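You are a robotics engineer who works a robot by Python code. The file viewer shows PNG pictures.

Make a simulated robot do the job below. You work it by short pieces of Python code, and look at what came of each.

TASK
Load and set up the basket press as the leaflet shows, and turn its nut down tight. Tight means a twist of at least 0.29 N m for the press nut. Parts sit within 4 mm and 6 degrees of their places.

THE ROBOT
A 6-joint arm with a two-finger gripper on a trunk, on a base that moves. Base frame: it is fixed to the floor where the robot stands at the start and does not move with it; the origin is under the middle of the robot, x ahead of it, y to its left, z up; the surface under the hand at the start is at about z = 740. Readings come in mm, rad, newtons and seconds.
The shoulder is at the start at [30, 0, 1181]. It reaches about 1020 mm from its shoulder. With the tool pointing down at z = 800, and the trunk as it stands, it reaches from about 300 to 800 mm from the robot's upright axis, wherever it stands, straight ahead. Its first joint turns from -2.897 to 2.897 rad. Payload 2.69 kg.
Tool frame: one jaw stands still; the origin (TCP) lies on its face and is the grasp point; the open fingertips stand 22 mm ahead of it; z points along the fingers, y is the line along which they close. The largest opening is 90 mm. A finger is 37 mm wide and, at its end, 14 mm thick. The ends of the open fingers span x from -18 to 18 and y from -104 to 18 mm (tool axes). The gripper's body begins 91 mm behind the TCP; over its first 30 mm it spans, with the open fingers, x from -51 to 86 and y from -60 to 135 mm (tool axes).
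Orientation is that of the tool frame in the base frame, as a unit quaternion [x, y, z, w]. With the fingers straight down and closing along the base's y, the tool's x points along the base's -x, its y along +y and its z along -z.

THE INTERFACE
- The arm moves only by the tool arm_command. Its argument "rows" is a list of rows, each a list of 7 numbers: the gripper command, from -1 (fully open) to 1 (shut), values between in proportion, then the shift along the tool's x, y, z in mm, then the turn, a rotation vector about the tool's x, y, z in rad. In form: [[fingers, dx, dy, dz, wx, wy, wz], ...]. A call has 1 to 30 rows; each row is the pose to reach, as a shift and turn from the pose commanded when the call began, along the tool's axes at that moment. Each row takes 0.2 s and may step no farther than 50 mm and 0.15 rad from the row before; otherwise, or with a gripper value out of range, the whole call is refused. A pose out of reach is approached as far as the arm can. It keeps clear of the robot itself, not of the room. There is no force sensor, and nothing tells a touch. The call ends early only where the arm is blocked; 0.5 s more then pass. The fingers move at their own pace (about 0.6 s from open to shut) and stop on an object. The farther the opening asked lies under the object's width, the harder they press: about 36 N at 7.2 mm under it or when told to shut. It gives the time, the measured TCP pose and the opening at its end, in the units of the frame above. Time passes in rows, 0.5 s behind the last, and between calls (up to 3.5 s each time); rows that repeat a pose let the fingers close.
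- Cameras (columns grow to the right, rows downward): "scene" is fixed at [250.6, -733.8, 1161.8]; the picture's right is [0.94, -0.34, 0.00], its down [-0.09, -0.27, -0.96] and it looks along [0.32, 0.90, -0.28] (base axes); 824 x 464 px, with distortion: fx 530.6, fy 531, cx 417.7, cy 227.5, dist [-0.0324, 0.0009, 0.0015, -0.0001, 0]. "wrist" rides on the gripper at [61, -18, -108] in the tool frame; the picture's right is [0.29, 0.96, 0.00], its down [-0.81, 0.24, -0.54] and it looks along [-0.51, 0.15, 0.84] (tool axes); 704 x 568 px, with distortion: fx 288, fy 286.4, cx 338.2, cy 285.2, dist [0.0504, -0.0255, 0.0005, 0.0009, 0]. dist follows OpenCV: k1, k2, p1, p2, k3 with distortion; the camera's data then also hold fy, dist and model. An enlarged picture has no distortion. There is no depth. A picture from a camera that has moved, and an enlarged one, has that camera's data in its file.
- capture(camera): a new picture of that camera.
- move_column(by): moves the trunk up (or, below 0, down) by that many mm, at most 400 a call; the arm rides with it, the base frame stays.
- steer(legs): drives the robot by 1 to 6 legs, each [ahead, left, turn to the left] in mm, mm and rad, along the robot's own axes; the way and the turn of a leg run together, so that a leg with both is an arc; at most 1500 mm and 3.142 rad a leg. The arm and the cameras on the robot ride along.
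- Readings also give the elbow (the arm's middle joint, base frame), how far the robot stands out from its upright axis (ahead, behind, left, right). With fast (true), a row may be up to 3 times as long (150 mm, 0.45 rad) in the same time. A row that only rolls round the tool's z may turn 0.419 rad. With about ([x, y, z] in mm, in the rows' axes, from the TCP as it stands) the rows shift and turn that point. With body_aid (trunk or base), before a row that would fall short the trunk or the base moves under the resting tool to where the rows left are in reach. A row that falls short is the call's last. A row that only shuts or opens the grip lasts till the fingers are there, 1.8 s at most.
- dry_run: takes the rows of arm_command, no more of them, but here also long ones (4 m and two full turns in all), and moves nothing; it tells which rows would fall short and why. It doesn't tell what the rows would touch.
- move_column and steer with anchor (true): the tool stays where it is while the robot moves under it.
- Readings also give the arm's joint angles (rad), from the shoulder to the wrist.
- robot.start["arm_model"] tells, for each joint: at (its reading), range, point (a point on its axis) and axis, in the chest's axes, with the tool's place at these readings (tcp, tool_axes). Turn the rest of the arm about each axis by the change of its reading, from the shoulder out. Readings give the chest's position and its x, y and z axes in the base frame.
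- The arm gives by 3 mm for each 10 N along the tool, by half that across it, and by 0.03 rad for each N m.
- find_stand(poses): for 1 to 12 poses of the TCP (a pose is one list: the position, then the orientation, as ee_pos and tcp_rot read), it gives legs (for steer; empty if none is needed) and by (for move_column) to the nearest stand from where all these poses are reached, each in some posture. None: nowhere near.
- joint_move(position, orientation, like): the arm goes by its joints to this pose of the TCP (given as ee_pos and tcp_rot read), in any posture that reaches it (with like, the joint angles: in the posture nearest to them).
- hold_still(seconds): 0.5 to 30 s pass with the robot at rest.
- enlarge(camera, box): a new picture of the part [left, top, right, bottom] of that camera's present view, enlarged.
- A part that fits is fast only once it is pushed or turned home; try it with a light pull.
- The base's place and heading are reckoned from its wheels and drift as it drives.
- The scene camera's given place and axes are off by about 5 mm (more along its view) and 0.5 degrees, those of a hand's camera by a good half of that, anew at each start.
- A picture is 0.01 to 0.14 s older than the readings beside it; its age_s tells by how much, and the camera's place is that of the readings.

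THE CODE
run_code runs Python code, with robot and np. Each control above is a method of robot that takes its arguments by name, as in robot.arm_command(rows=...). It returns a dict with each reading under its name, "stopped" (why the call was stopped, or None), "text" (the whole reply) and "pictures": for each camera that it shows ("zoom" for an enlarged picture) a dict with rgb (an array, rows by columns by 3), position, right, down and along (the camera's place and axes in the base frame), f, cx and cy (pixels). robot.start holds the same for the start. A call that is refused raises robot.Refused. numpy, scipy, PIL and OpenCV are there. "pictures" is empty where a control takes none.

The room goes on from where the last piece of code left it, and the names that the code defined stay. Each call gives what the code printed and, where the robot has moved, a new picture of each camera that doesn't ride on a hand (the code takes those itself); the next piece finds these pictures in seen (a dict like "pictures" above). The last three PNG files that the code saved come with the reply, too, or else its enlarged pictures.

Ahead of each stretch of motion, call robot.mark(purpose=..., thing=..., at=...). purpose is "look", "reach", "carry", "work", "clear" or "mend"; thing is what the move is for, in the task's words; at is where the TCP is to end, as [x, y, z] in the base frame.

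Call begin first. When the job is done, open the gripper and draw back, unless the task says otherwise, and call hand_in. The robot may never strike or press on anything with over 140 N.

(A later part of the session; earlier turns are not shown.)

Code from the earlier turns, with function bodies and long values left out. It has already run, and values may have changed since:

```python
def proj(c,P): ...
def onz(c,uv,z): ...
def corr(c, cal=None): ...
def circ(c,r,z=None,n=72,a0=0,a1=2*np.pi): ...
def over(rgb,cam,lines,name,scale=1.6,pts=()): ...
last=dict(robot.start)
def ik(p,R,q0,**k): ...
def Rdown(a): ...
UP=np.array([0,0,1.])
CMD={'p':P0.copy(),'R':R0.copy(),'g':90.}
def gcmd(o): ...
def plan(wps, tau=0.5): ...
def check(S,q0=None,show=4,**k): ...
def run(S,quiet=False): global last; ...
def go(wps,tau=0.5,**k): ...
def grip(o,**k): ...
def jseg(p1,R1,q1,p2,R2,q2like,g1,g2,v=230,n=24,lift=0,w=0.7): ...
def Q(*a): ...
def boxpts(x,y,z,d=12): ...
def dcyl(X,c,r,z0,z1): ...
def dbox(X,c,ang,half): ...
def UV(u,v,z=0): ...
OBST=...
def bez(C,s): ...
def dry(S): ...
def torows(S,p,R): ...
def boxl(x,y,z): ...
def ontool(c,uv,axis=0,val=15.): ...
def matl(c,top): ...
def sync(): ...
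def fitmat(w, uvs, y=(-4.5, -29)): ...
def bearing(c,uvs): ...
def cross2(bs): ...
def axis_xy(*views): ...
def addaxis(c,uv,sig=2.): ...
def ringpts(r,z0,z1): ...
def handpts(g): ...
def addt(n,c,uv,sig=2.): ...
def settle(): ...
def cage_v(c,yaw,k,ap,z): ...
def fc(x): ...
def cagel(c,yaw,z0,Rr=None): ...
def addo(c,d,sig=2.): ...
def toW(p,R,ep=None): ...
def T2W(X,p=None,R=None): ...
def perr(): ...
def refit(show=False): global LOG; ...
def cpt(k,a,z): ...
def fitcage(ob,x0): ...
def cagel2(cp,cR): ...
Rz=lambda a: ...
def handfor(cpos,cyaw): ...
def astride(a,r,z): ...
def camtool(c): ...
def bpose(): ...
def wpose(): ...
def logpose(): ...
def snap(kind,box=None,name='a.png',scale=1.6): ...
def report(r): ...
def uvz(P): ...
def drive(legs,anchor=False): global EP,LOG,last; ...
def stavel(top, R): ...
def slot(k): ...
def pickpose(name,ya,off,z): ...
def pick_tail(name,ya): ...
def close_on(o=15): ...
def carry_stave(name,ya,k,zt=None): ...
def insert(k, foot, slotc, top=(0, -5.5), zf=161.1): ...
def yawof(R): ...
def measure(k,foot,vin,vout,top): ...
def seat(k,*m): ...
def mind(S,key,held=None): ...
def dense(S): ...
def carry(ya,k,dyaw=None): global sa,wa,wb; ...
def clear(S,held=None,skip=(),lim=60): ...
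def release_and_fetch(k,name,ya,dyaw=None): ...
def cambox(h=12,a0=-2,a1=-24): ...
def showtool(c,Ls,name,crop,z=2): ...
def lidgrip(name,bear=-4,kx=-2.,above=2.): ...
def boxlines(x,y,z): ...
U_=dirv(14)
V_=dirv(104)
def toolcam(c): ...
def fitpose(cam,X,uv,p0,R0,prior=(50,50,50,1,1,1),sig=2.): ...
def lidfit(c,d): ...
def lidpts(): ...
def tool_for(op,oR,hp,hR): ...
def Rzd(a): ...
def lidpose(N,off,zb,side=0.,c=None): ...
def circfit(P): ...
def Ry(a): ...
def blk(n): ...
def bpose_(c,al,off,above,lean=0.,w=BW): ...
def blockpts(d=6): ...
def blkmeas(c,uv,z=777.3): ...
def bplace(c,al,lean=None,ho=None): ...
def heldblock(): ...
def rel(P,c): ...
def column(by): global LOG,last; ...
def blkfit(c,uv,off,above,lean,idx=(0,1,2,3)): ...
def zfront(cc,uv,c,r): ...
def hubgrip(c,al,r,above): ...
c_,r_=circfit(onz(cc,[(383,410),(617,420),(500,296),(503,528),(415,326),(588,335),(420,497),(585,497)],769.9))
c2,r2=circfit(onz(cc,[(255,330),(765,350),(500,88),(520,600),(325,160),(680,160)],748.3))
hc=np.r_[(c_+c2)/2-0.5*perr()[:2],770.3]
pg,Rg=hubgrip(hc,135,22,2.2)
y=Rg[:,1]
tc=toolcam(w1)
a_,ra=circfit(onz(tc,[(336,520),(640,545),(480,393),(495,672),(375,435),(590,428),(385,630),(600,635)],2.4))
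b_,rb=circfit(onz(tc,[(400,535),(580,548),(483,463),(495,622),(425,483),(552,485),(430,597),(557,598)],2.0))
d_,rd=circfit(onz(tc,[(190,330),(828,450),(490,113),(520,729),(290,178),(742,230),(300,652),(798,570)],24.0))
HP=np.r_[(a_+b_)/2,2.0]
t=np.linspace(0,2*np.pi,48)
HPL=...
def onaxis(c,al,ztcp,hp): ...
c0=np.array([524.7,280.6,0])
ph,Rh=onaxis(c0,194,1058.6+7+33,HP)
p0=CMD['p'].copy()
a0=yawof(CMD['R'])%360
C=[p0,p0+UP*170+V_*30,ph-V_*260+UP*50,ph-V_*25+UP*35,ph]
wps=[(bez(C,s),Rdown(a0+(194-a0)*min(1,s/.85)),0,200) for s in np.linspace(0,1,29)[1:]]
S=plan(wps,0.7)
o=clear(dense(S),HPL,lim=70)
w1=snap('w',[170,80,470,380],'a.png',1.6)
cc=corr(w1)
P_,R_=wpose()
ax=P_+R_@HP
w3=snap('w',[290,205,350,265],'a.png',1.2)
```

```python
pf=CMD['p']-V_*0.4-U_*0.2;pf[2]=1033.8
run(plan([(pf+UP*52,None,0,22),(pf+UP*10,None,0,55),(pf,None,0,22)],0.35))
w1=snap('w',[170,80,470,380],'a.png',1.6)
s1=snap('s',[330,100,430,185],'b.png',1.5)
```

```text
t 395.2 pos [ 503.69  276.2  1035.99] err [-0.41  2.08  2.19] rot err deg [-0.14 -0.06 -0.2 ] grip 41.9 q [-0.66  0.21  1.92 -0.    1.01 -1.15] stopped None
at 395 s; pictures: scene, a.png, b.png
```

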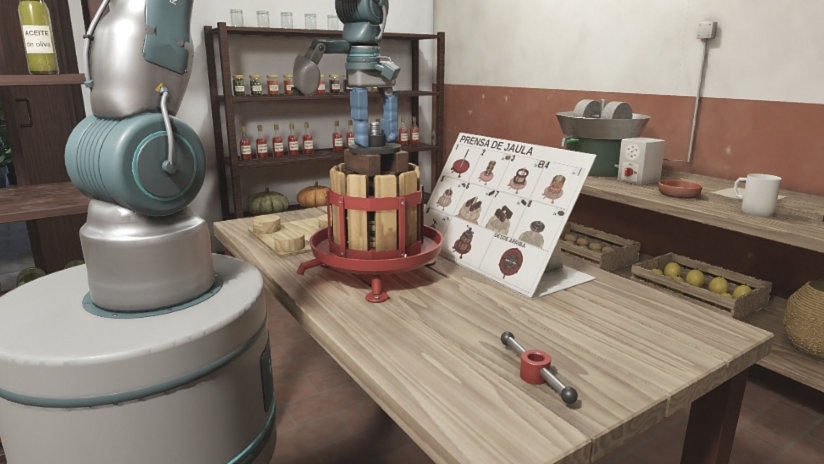

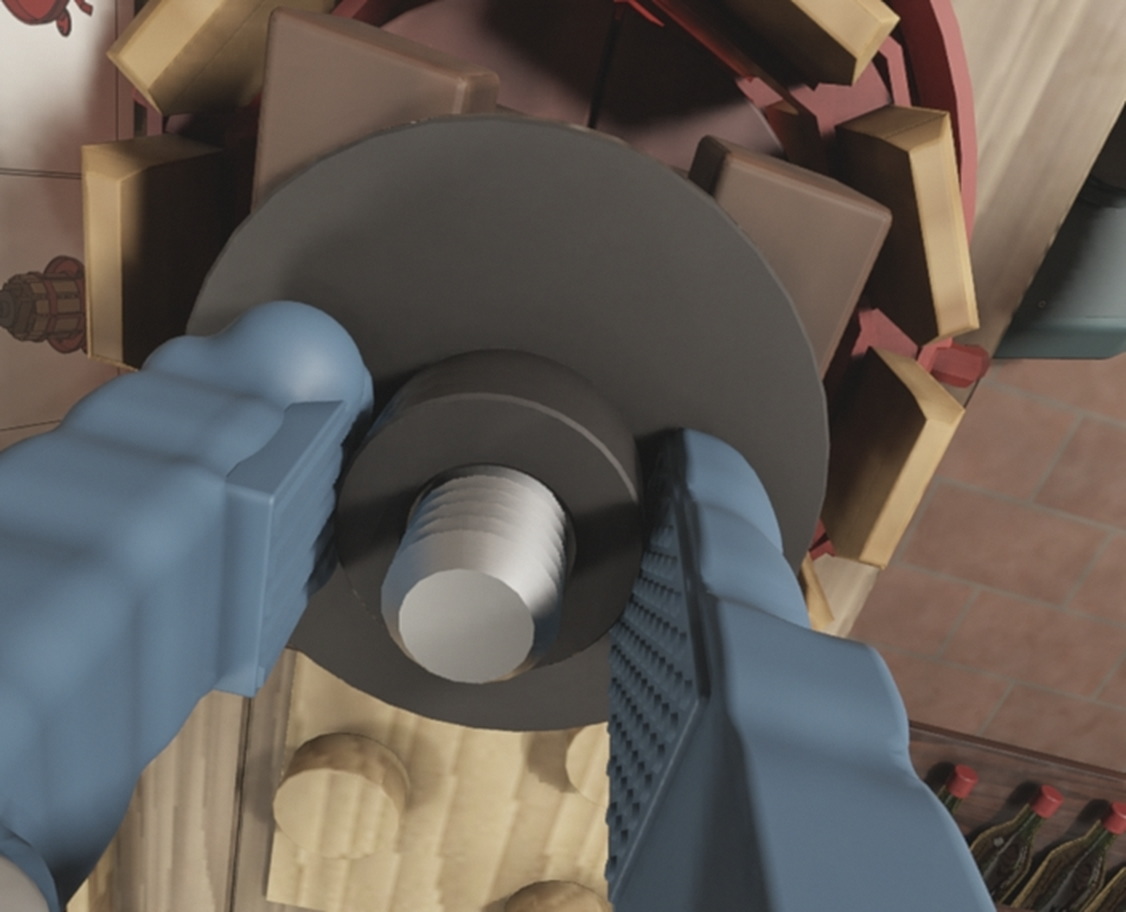

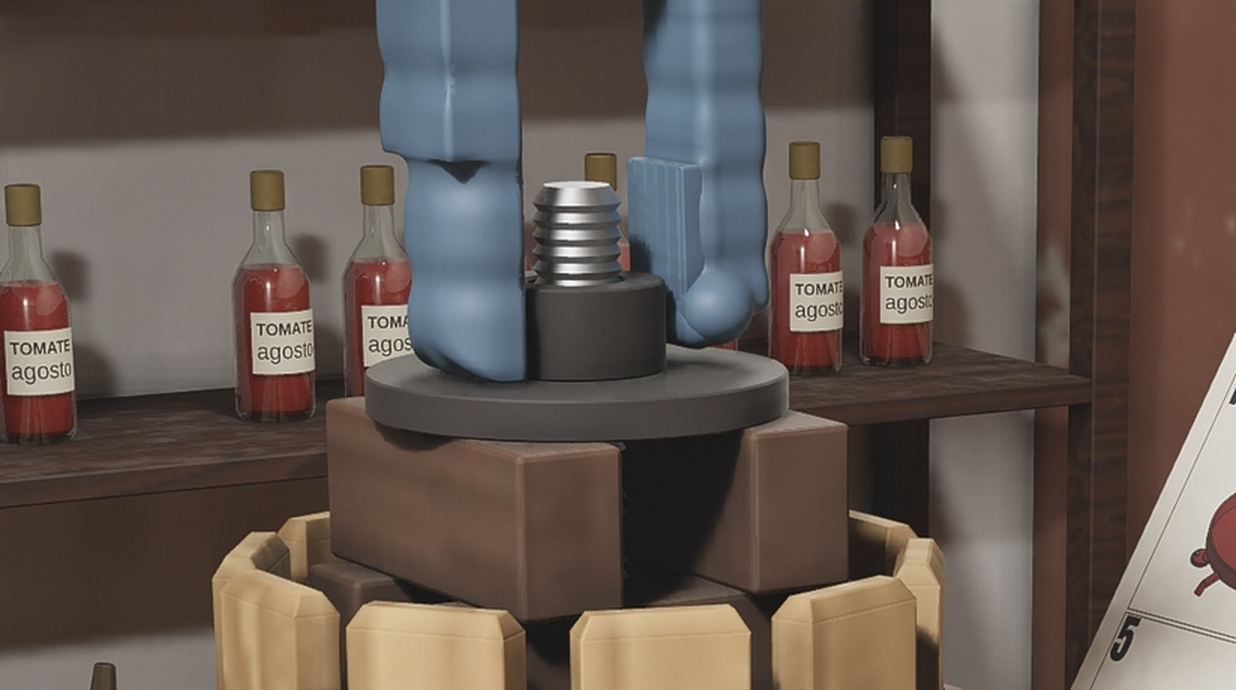

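```python
p0=CMD['p']+UP*2.5;R0_=CMD['R'].copy();y=R0_[:,1]
robot.mark(purpose='clear',thing='pressure plate',at=[float(x) for x in p0+UP*55])
run([(p0,R0_,51),(p0,R0_,51)])
go([(p0+y*2.5+UP*5,None,51,25),(p0+y*3+UP*56,None,54,110)],0.3); settle()
w1=snap('w',[170,80,470,380],'a.png',1.6)
s1=snap('s',[330,100,430,185],'b.png',1.5)
OBST['plate']=lambda X:min(dcyl(X,c0,52.5,1001,1012.5),dcyl(X,c0,22.2,1012,1034))
nc=np.array([631.4,-172.7,770.6]);pg,Rg=hubgrip(nc,180.8,20.9,-3);hv=pg+Rg[:,1]*4+UP*48
p0=CMD['p'].copy();a0=yawof(CMD['R'])%360
C=[p0,p0-V_*130+UP*14,hv+UP*190+V_*130,hv+UP*60,hv]
wps=[(bez(C,s),Rdown(a0+(180.8-a0)*s),54+(58-54)*s,225,0.72) for s in np.linspace(0,1,25)[1:]]
S=plan(wps,0.6);check(S,show=4);o=clear(dense(S),lim=70)
```

```text
t 396.0 pos [ 504.23  275.75 1036.61] err [0.13 1.63 0.31] rot err deg [-0.2   0.03 -0.24] grip 50.7 q [-0.66  0.21  1.91 -0.    1.02 -1.15] stopped None
t 398.7 pos [ 500.94  273.24 1092.21] err [-0.25 -0.16 -0.09] rot err deg [-0.26  0.02  0.05] grip 54.1 q [-0.66  0.15  1.83 -0.    1.16 -1.15] stopped None
0 [ 503.  266. 1092.] [-0.65  0.17  1.82  0.    1.16 -1.17] err 0.0 elbow [ 217.   50. 1445.] wrist [ 503.  266. 1330.]
4 [ 536.  127. 1066.] [-0.34  0.1   1.97  0.    1.07 -1.42] err 0.0 elbow [ 209.   13. 1451.] wrist [ 536.  127. 1304.]
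8 [571. -23. 987.] [ 0.02  0.22  2.05  0.    0.86 -1.72] err 0.0 elbow [ 261.  -16. 1438.] wrist [ 571.  -23. 1225.]
12 [ 600. -146.  871.] [ 0.27  0.51  2.    0.    0.64 -1.9 ] err 0.0 elbow [ 355.  -76. 1387.] wrist [ 600. -146. 1109.]
15 [ 607. -173.  816.] [ 0.32  0.64  1.96  0.    0.54 -1.91] err 0.0 elbow [ 391. -100. 1354.] wrist [ 607. -173. 1054.]
rows 16 worst 0.0 max joint step 0.09
{'spindle': (17.4, 1), 'table': (51.6, 45), 'b3': (62.7, 7), 'b4': (67.9, 7), 'plate': (36.0, 2)}
at 399 s; pictures: scene, a.png, b.png
```

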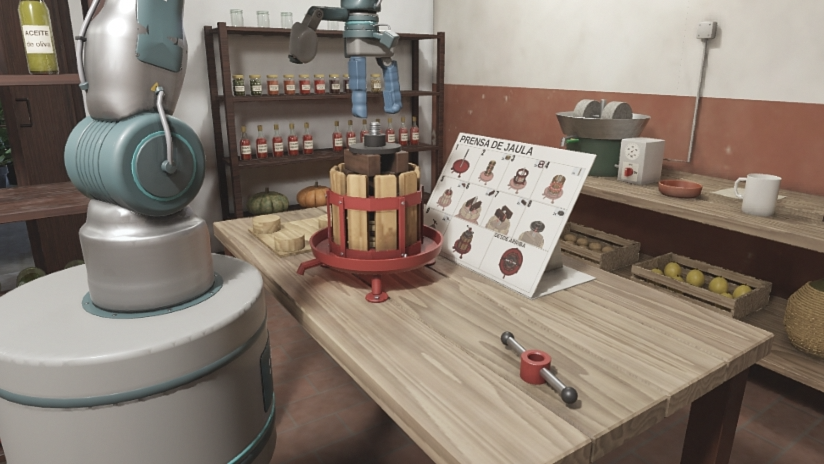

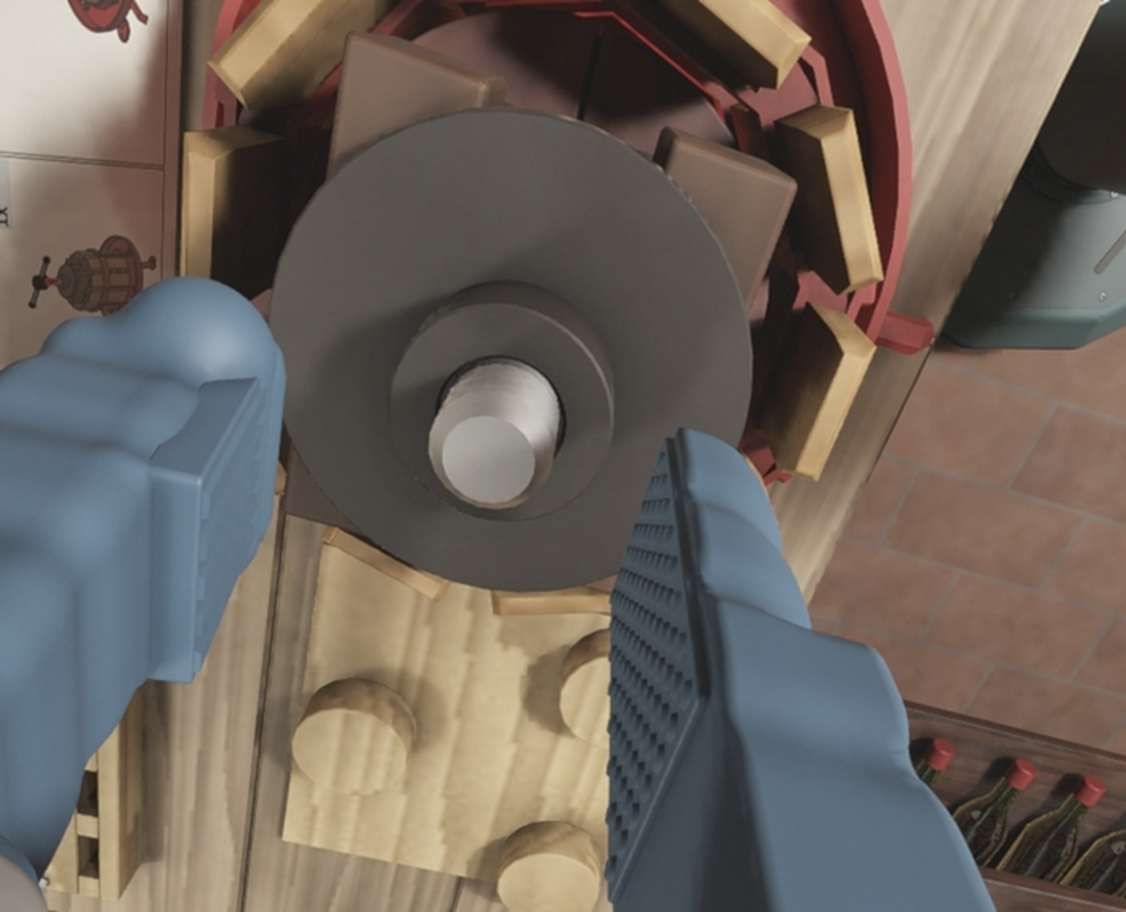

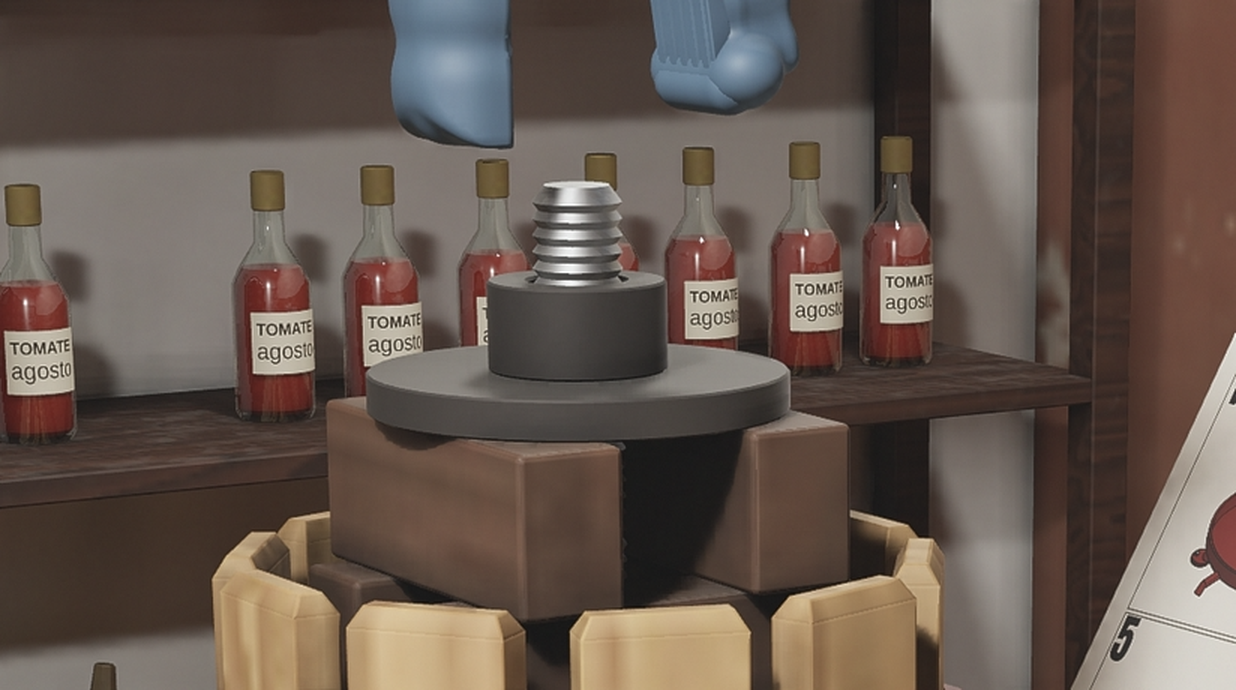

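```python
cc=corr(w1)
print('spindle',circfit(onz(cc,[(442,458),(535,460),(488,416),(490,503),(455,428),(522,429),(457,490),(522,490)],1058.6)),'disc',circfit(onz(cc,[(271,310),(751,350),(500,108),(520,590),(330,180),(665,172),(340,520)],1012)),perr())
sREF=snap('s',[345,110,410,180],None,1.5)
robot.mark(purpose='reach',thing='press nut',at=[float(x) for x in pg])
run(S);settle()
w1=snap('w',[170,20,470,380],'a.png',1.6)
print(proj(corr(w1),nc))
```

```text
spindle (array([525.16, 281.21]), np.float64(8.02269897907346)) disc (array([525.05, 282.83]), np.float64(52.42842346951133)) [-0.21 -0.17 -0.06]
t 402.9 pos [ 606.69 -173.32  816.63] err [ 0.18 -0.28  1.03] rot err deg [ 0.17  0.13 -0.07] grip 57.8 q [ 0.34  0.62  1.98  0.    0.54 -1.92] stopped None
[[512.66 505.73]]
at 403 s; pictures: scene, a.png
```

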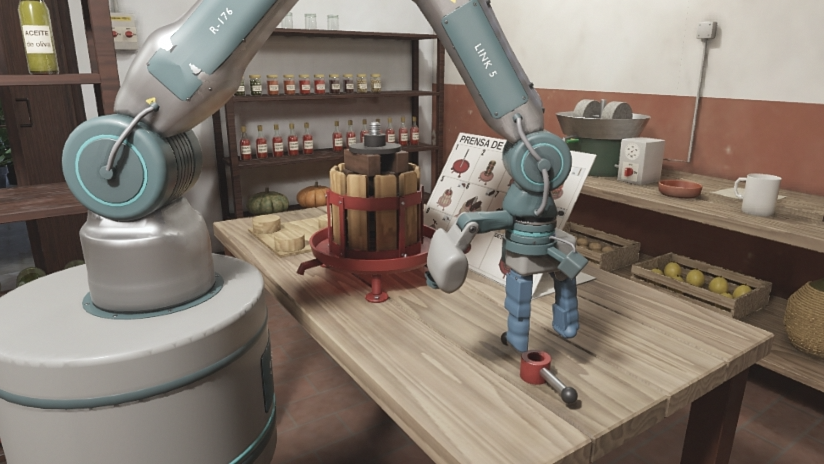

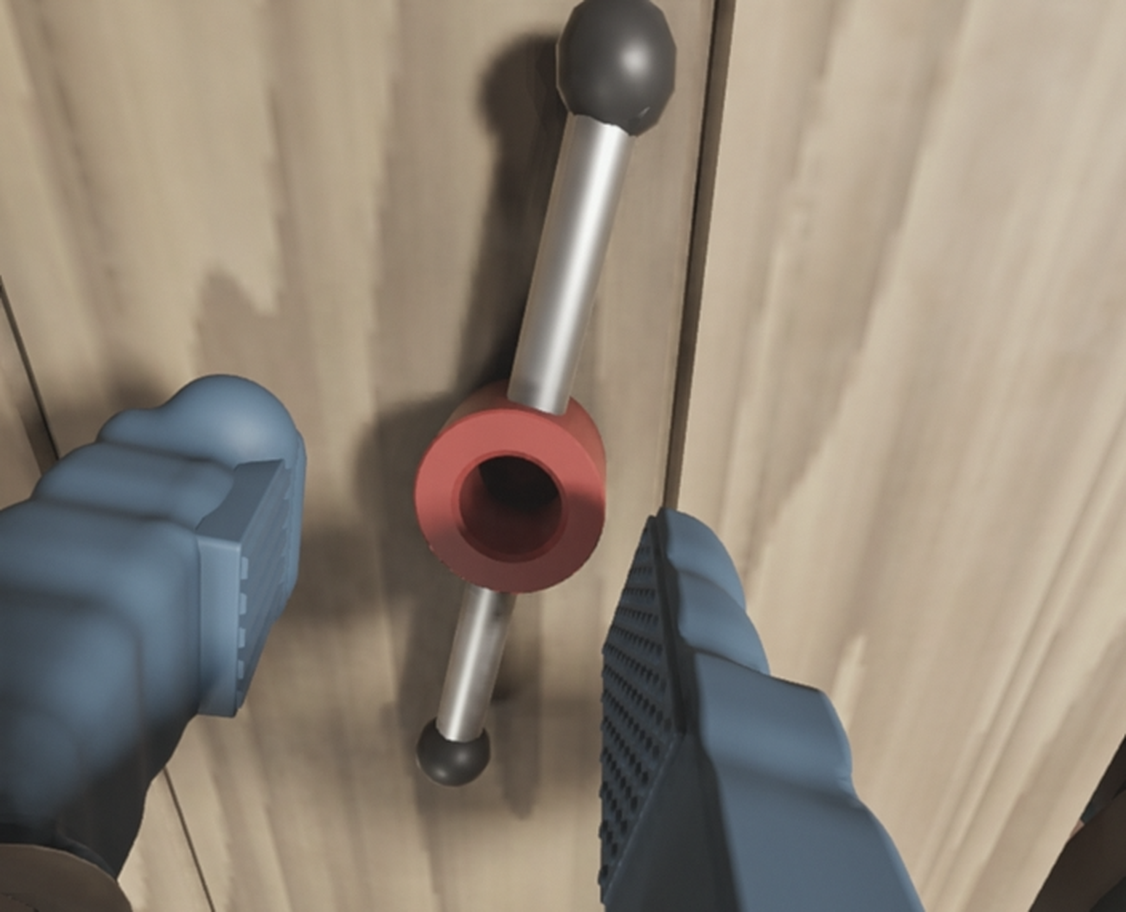

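```python
cc=corr(w1)
c_,r_=circfit(onz(cc,[(415,495),(605,505),(508,408),(515,592),(443,433),(580,436),(445,566),(580,565)],770.2));print('nut',c_,r_,perr())
b=onz(cc,[(616,64),(454,751)],759);print(b,np.degrees(np.arctan2(*(b[1]-b[0])[[1,0]])))
nc=np.r_[c_-0.5*perr()[:2],770.6]
pg,Rg=hubgrip(nc,180.8,20.9,-3);y=Rg[:,1]
go([(pg+y*3+UP*26,Rg,56,110),(pg+y*2,Rg,53,60),(pg+y*0.3,Rg,48,12)],0.3)
grip(0); print(last['grip_width'])
robot.mark(purpose='carry',thing='press nut',at=[float(x) for x in hubgrip(c0+UP*1087,290,20.9,-3)[0]])
p0=CMD['p'].copy()
go([(p0+UP*10,None,0,40),(p0+UP*50,None,0,110)],0.35); settle()
w1=snap('w',[170,20,470,380],'a.png',1.6)
s1=snap('s',[470,280,600,390],'b.png',1.5)
```

```text
nut [ 631.79 -172.31] 21.07904224254841 [ 0.16 -0.22  0.9 ]
[[ 633.07 -252.97  759.  ]
 [ 630.64  -90.73  759.  ]] 90.85547217453204
t 405.1 pos [ 610.76 -172.56  766.98] err [ 0.25 -0.07 -0.62] rot err deg [ 0.26 -0.11 -0.15] grip 47.5 q [ 0.34  0.73  1.96  0.01  0.45 -1.93] stopped None
t 406.1 pos [ 610.67 -172.93  766.08] err [ 0.16 -0.44 -1.52] rot err deg [ 0.24  0.06 -0.03] grip 41.1 q [ 0.34  0.73  1.96  0.01  0.45 -1.93] stopped None
41.1
t 407.4 pos [ 611.28 -173.09  816.83] err [ 0.77 -0.6  -0.77] rot err deg [ 0.11  0.22 -0.03] grip 41.1 q [ 0.34  0.63  1.96  0.    0.55 -1.92] stopped None
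at 407 s; pictures: scene, a.png, b.png
```

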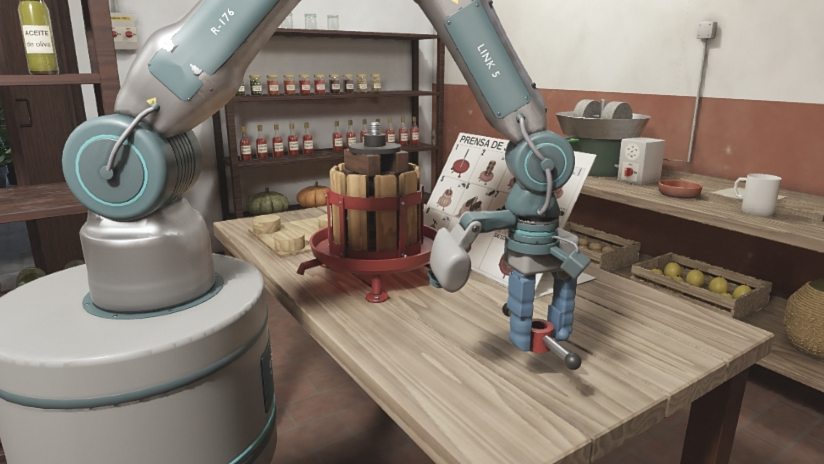

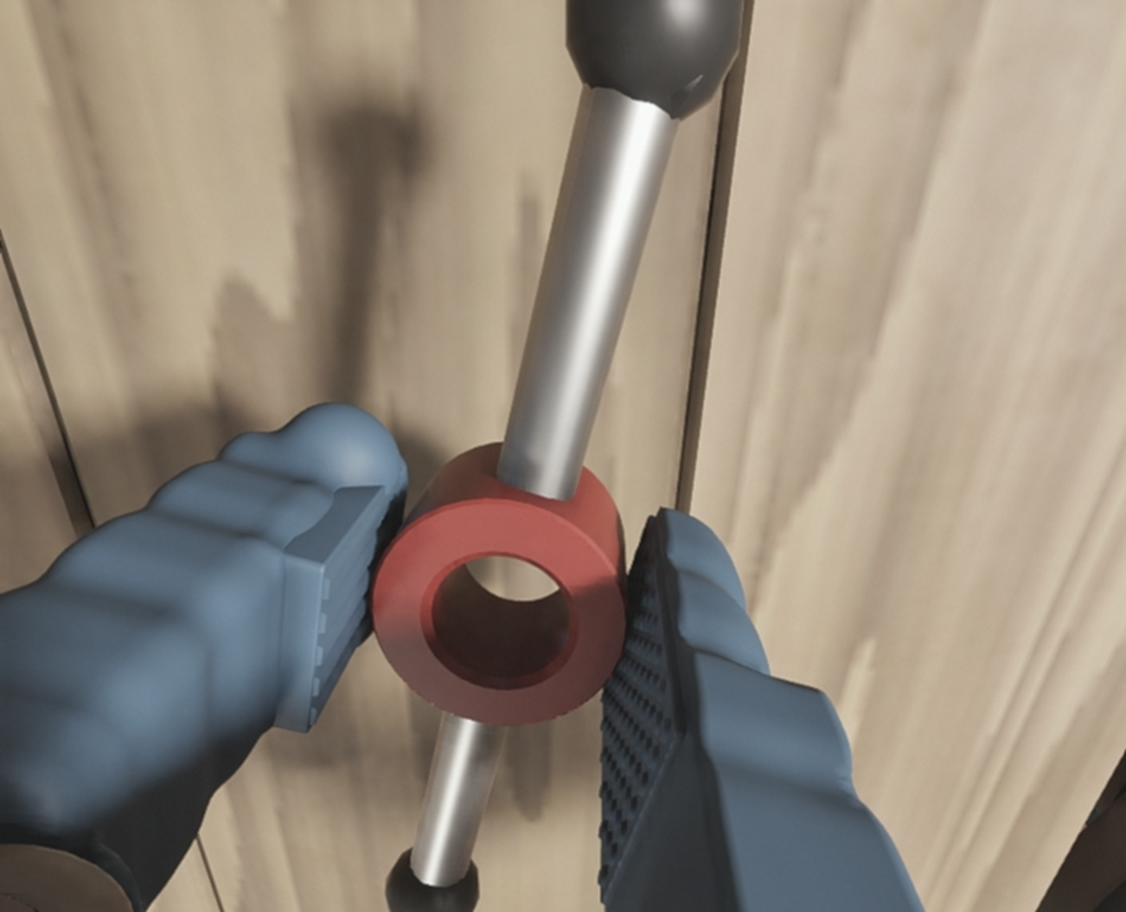

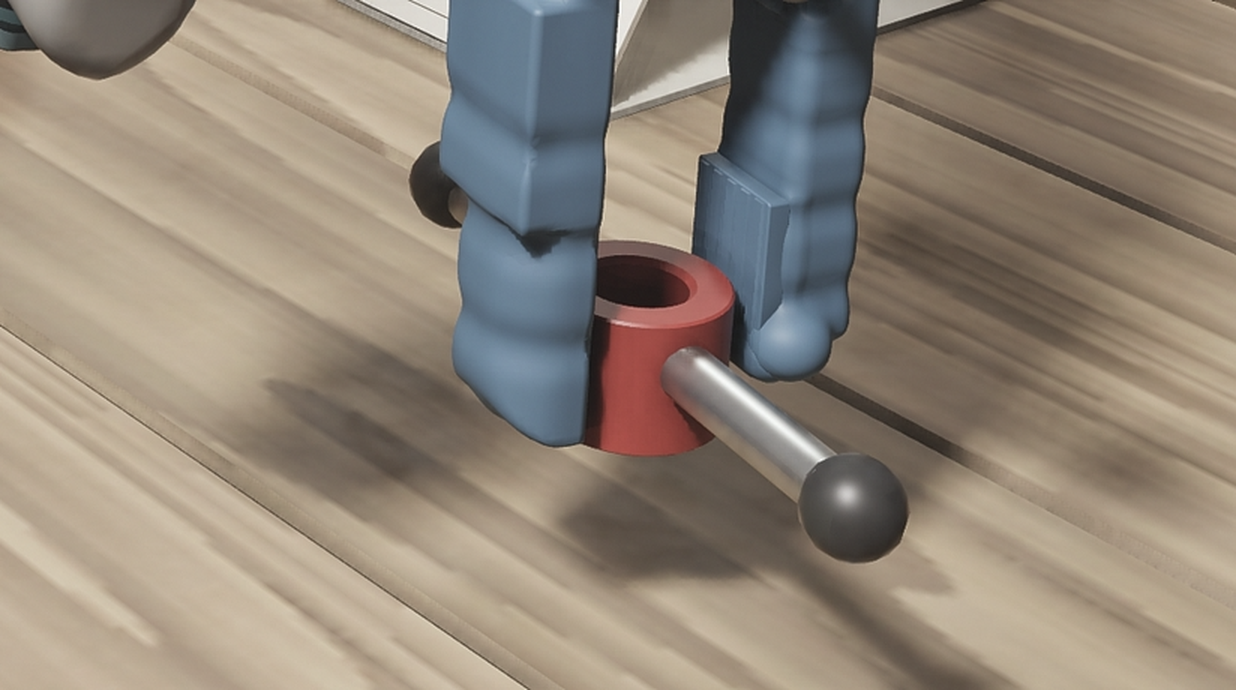

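```python
tc=toolcam(w1)
a_,ra=circfit(onz(tc,[(373,605),(625,615),(493,498),(505,724),(410,528),(590,537),(410,688),(595,690)],-3.8));b_,rb=circfit(onz(tc,[(421,615),(579,622),(495,551),(502,690),(445,568),(558,574),(447,668),(558,668)],-4.3));print(a_,ra,b_,rb)
HN=np.r_[(a_+b_)/2,-4.3]
NP=np.r_[np.c_[HN[0]+21*np.cos(t),HN[1]+21*np.sin(t),np.full(48,26.7)],np.c_[HN[0]+11*np.cos(t),HN[1]+11*np.sin(t),np.full(48,26.7)],boxpts((-93,93),(HN[1]-12,HN[1]+12),(-5,20),8)]
c0=np.array([524.8,280.7,0])
q=np.array(last['joint angles'])
for al in(280,290,295): print(al,ik(*onaxis(c0,al,1091,HN),[-.66,.15,0,1.83,0,1.16,-2.8]))
for al in(-30,-40,-45): print(al,ik(*onaxis(c0,al,1085,HN),[-.66,.15,0,1.83,0,1.16,2.8]))
AL0=290
ph,Rh=onaxis(c0,AL0,1091.5,HN)
p0=CMD['p'].copy();a0=yawof(CMD['R'])%360
C=[p0,p0+UP*170+V_*30-U_*20,ph-V_*260+UP*50,ph-V_*25+UP*35,ph]
wps=[(bez(C,s),Rdown(a0+(AL0-a0)*min(1,s/.9)),0,200) for s in np.linspace(0,1,29)[1:]]
S=plan(wps,0.7);check(S,show=4);o=clear(dense(S),NP,lim=70);print([round(mind([s],'spindle',NP)) for s in S])
```

```text
[ -0.9 -21.2] 20.819943243561134 [ -0.93 -21.02] 12.907947780624538
280 (array([-0.62,  0.2 ,  0.  ,  1.77, -0.  ,  1.17, -2.71]), np.float64(2.420569663193082e-13))
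290 (array([-0.61,  0.21,  0.  ,  1.76, -0.  ,  1.17, -2.88]), np.float64(1.597777067654945e-12))
295 (array([-0.61,  0.22,  0.  ,  1.75, -0.  ,  1.17, -2.97]), np.float64(2.670545931802822e-13))
-30 (array([-0.62,  0.25,  0.  ,  1.72, -0.  ,  1.17,  2.71]), np.float64(2.547662902748214e-13))
-40 (array([-0.61,  0.24,  0.  ,  1.74, -0.  ,  1.16,  2.88]), np.float64(1.658628798498845e-13))
-45 (array([-0.61,  0.24,  0.  ,  1.74, -0.  ,  1.16,  2.96]), np.float64(3.2517929976348424e-13))
0 [ 610. -171.  823.] [ 0.31  0.62  1.96 -0.    0.56 -1.92] err 0.0 elbow [ 389.  -99. 1357.] wrist [ 610. -171. 1061.]
4 [ 597. -130.  931.] [ 0.24  0.38  1.99 -0.    0.76 -2.2 ] err 0.0 elbow [ 318.  -60. 1412.] wrist [ 597. -130. 1169.]
8 [ 583.  -28. 1040.] [ 0.02  0.18  1.95 -0.    1.01 -2.45] err 0.0 elbow [ 245.  -18. 1443.] wrist [ 583.  -28. 1278.]
12 [ 564.  107. 1100.] [-0.28  0.12  1.86 -0.    1.17 -2.63] err 0.0 elbow [ 218.    9. 1449.] wrist [ 564.  107. 1338.]
16 [ 541.  226. 1104.] [-0.54  0.17  1.77 -0.    1.19 -2.85] err 0.0 elbow [ 229.   41. 1443.] wrist [ 541.  227. 1342.]
19 [ 533.  261. 1092.] [-0.61  0.21  1.76 -0.    1.17 -2.88] err 0.0 elbow [ 237.   56. 1439.] wrist [ 533.  261. 1330.]
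rows 20 worst 0.0 max joint step 0.08
{'spindle': (6.2, 57), 'table': (54.2, 0), 'b3': (63.5, 57), 'b4': (63.5, 57), 'plate': (30.8, 57)}
[359, 353, 343, 328, 308, 286, 262, 237, 212, 187, 161, 138, 118, 94, 63, 37, 19, 14, 9, 6]
at 407 s; pictures: none, as the robot has not moved
```

```python
run(S);settle()
w1=snap('w',[170,80,470,380],'a.png',1.6)
w3=snap('w',[285,205,355,275],None,1.2)
over(w3['img'],w3,[(circ(c0,7.9,1058.6),0),(circ(c0,10.7,1055.5),1)],'o.png',1)
s1=snap('s',[325,75,425,160],'b.png',1.5)
P_,R_=wpose();print('nut axis',rel([P_+R_@HN],c0),perr())
```

```text
t 412.5 pos [ 531.83  260.03 1091.61] err [-1.06 -1.14  0.11] rot err deg [-0.07 -0.32 -0.03] grip 41.1 q [-0.6   0.18  1.79 -0.    1.16 -2.89] stopped None
nut axis [(-1.3, -0.8)] [-0.82 -1.04  0.14]
at 413 s; pictures: scene, a.png, o.png, b.png
```

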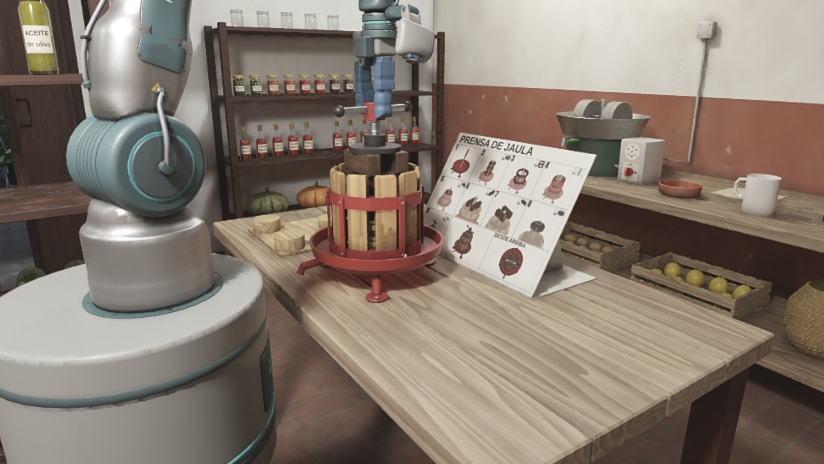

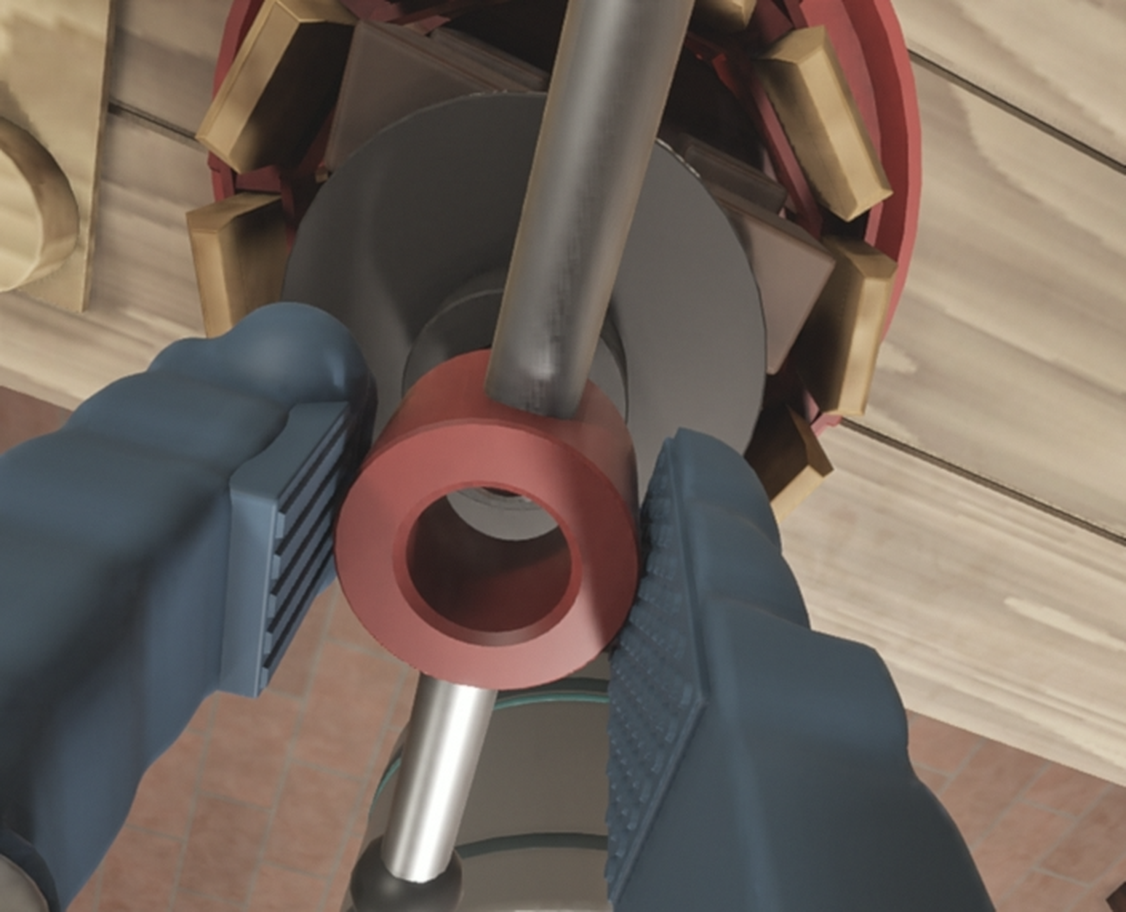

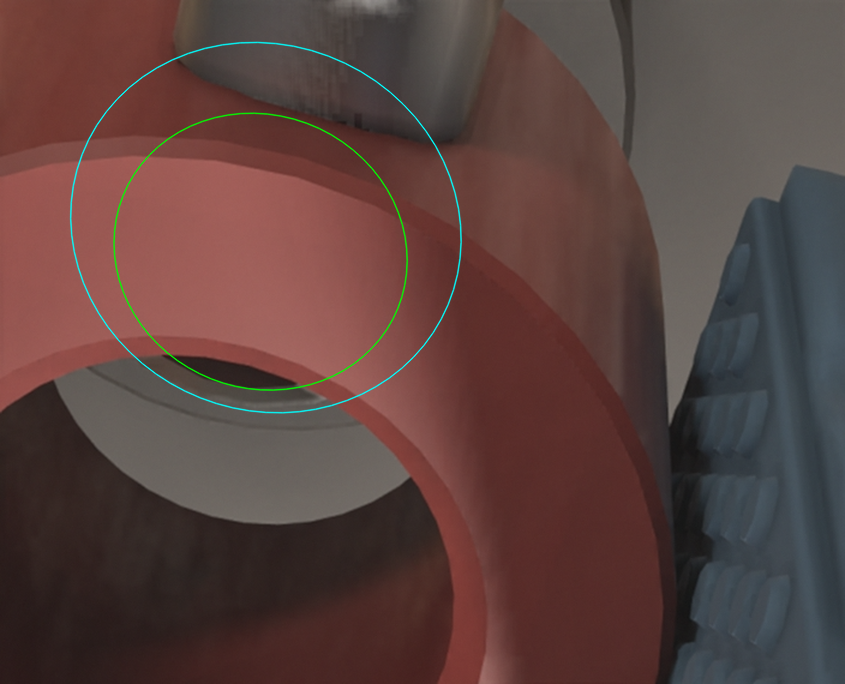

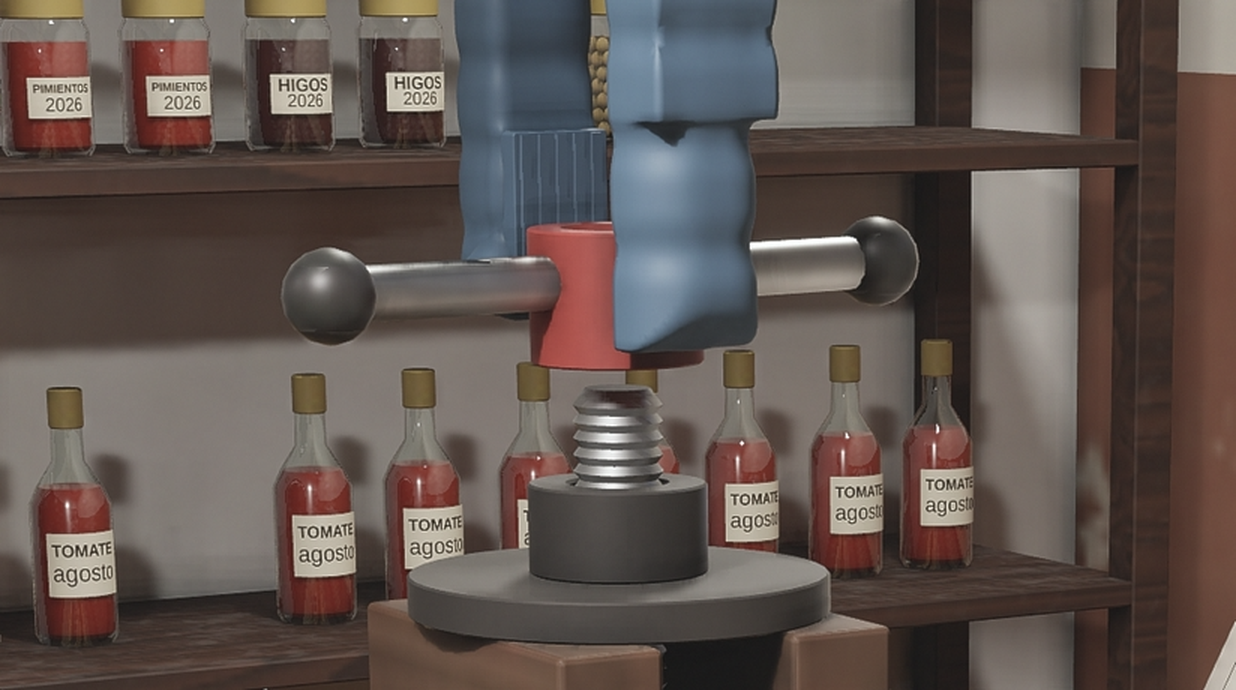

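```python
robot.mark(purpose='work',thing='press nut',at=[float(x) for x in onaxis(c0,-40,1072,HN)[0]])
pf=CMD['p']+np.array([0.3,0.4,0]);pf[2]=1078.5
run(plan([(pf,None,0,14)],0.3))
s1=snap('s',[325,75,425,160],'b.png',1.5)
w1=snap('w',[170,80,470,380],'a.png',1.6)
```

```text
t 414.1 pos [ 532.17  261.29 1080.87] err [-0.77 -0.19  2.37] rot err deg [-0.07 -0.21 -0.2 ] grip 41.1 q [-0.6   0.2   1.8  -0.    1.13 -2.88] stopped None
at 414 s; pictures: scene, b.png, a.png
```

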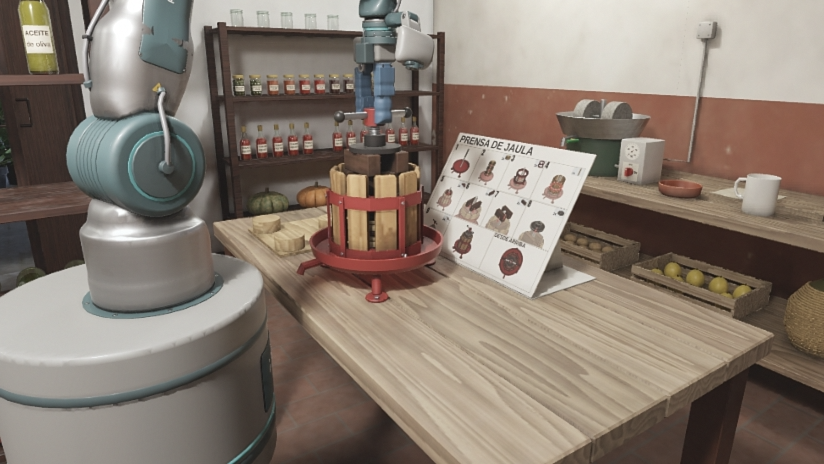

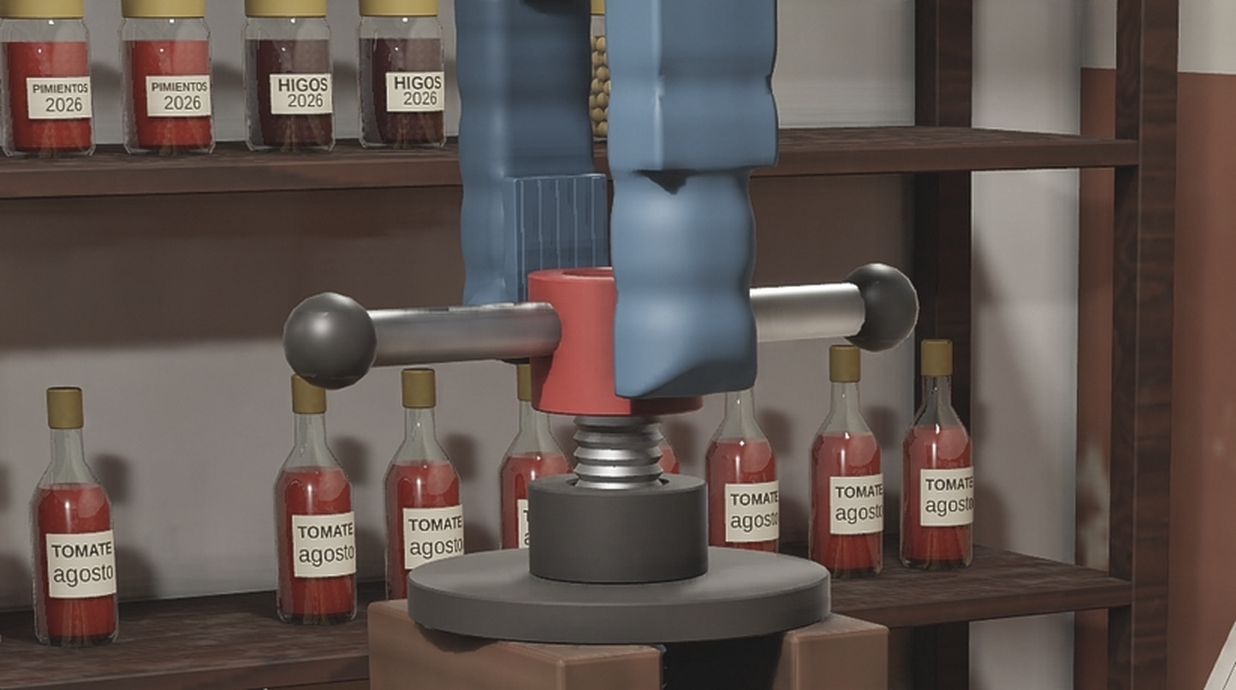

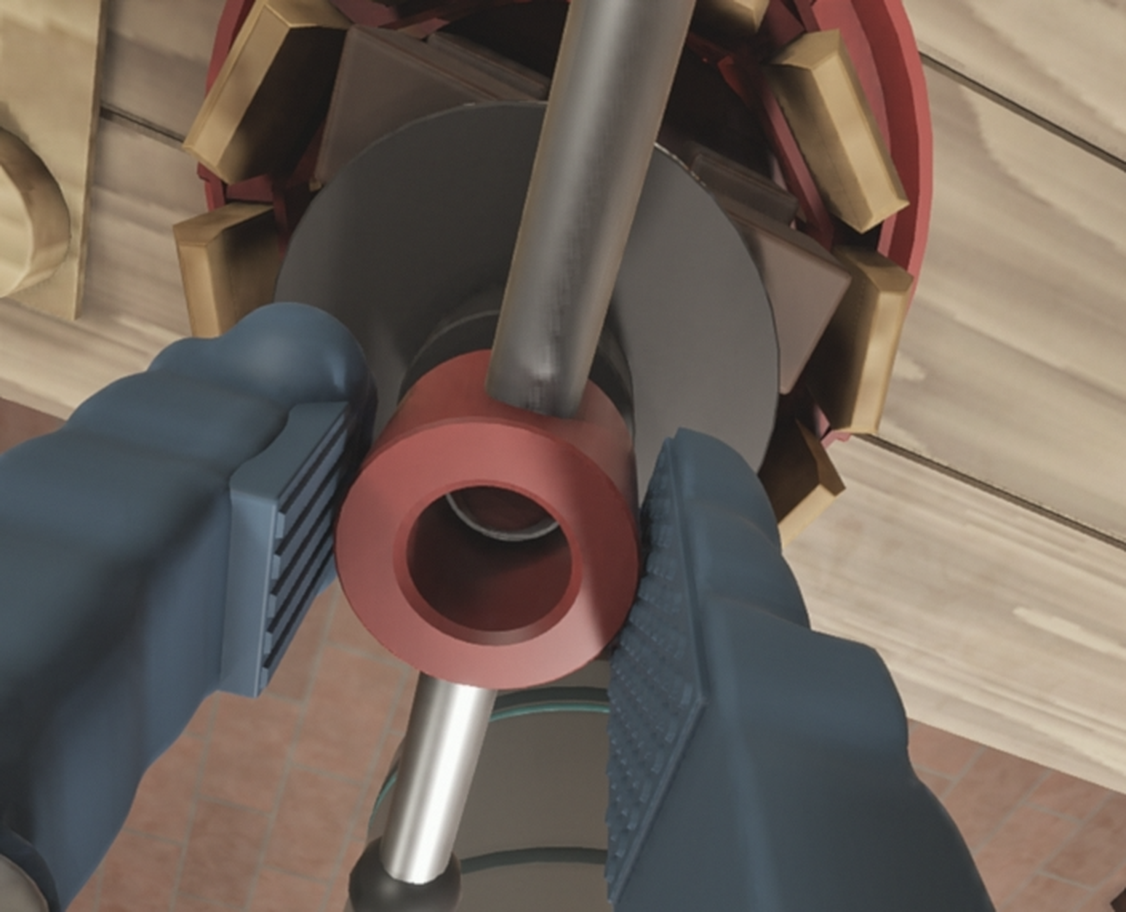

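```python
def Rzt(a): return np.array([[np.cos(a),-np.sin(a),0],[np.sin(a),np.cos(a),0],[0,0,1]])
def prof(total,step,ramp=2):
    # angles per row with eased ends
    n=1
    while True:
        w=np.minimum(1,np.minimum(np.arange(1,n+1),np.arange(n,0,-1))/(ramp+1))
        if abs(total)/w.sum()<=step: break
        n+=1
    return np.cumsum(w)/w.sum()
def turn(rows,ab):
    # rows: (opening,dz,angle) about tool point ab
    global last
    ab=np.array([ab[0],ab[1],0.])
    r=robot.arm_command(rows=[[gcmd(g),0,0,float(dz),0,0,float(a)] for g,dz,a in rows],about=[float(x) for x in ab]);last=r
    g,dz,a=rows[-1];R=CMD['R']@Rzt(a);CMD['p']=CMD['p']+CMD['R']@(ab+[0,0,dz])-R@ab;CMD['R']=R;CMD['g']=g
    report(r)
    if r['stopped']: print(r['text']);raise RuntimeError('stopped')
    return r
th=np.radians(120);s=prof(th,0.25)
try:
    turn([(0,2.0*x,th*x) for x in s],HN)
except robot.Refused as e:
    print('refused',e);s=prof(th,0.148);turn([(0,2.0*x,th*x) for x in s],HN)
s1=snap('s',[325,75,425,160],'b.png',1.5)
w1=snap('w',[170,80,470,380],'a.png',1.6)
P_,R_=wpose();print('nut axis',rel([P_+R_@HN],c0),yawof(R_))
```

```text
refused row 2 steps farther than a row can; nothing moved
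t 417.9 pos [ 503.67  283.77 1078.9 ] err [-0.24  0.01  2.42] rot err deg [-0.    0.01  0.03] grip 41.1 q [-0.67  0.18  1.83 -0.    1.13 -0.72] stopped None
nut axis [(-0.1, 0.4)] 170.03148668976417
at 418 s; pictures: scene, b.png, a.png
```

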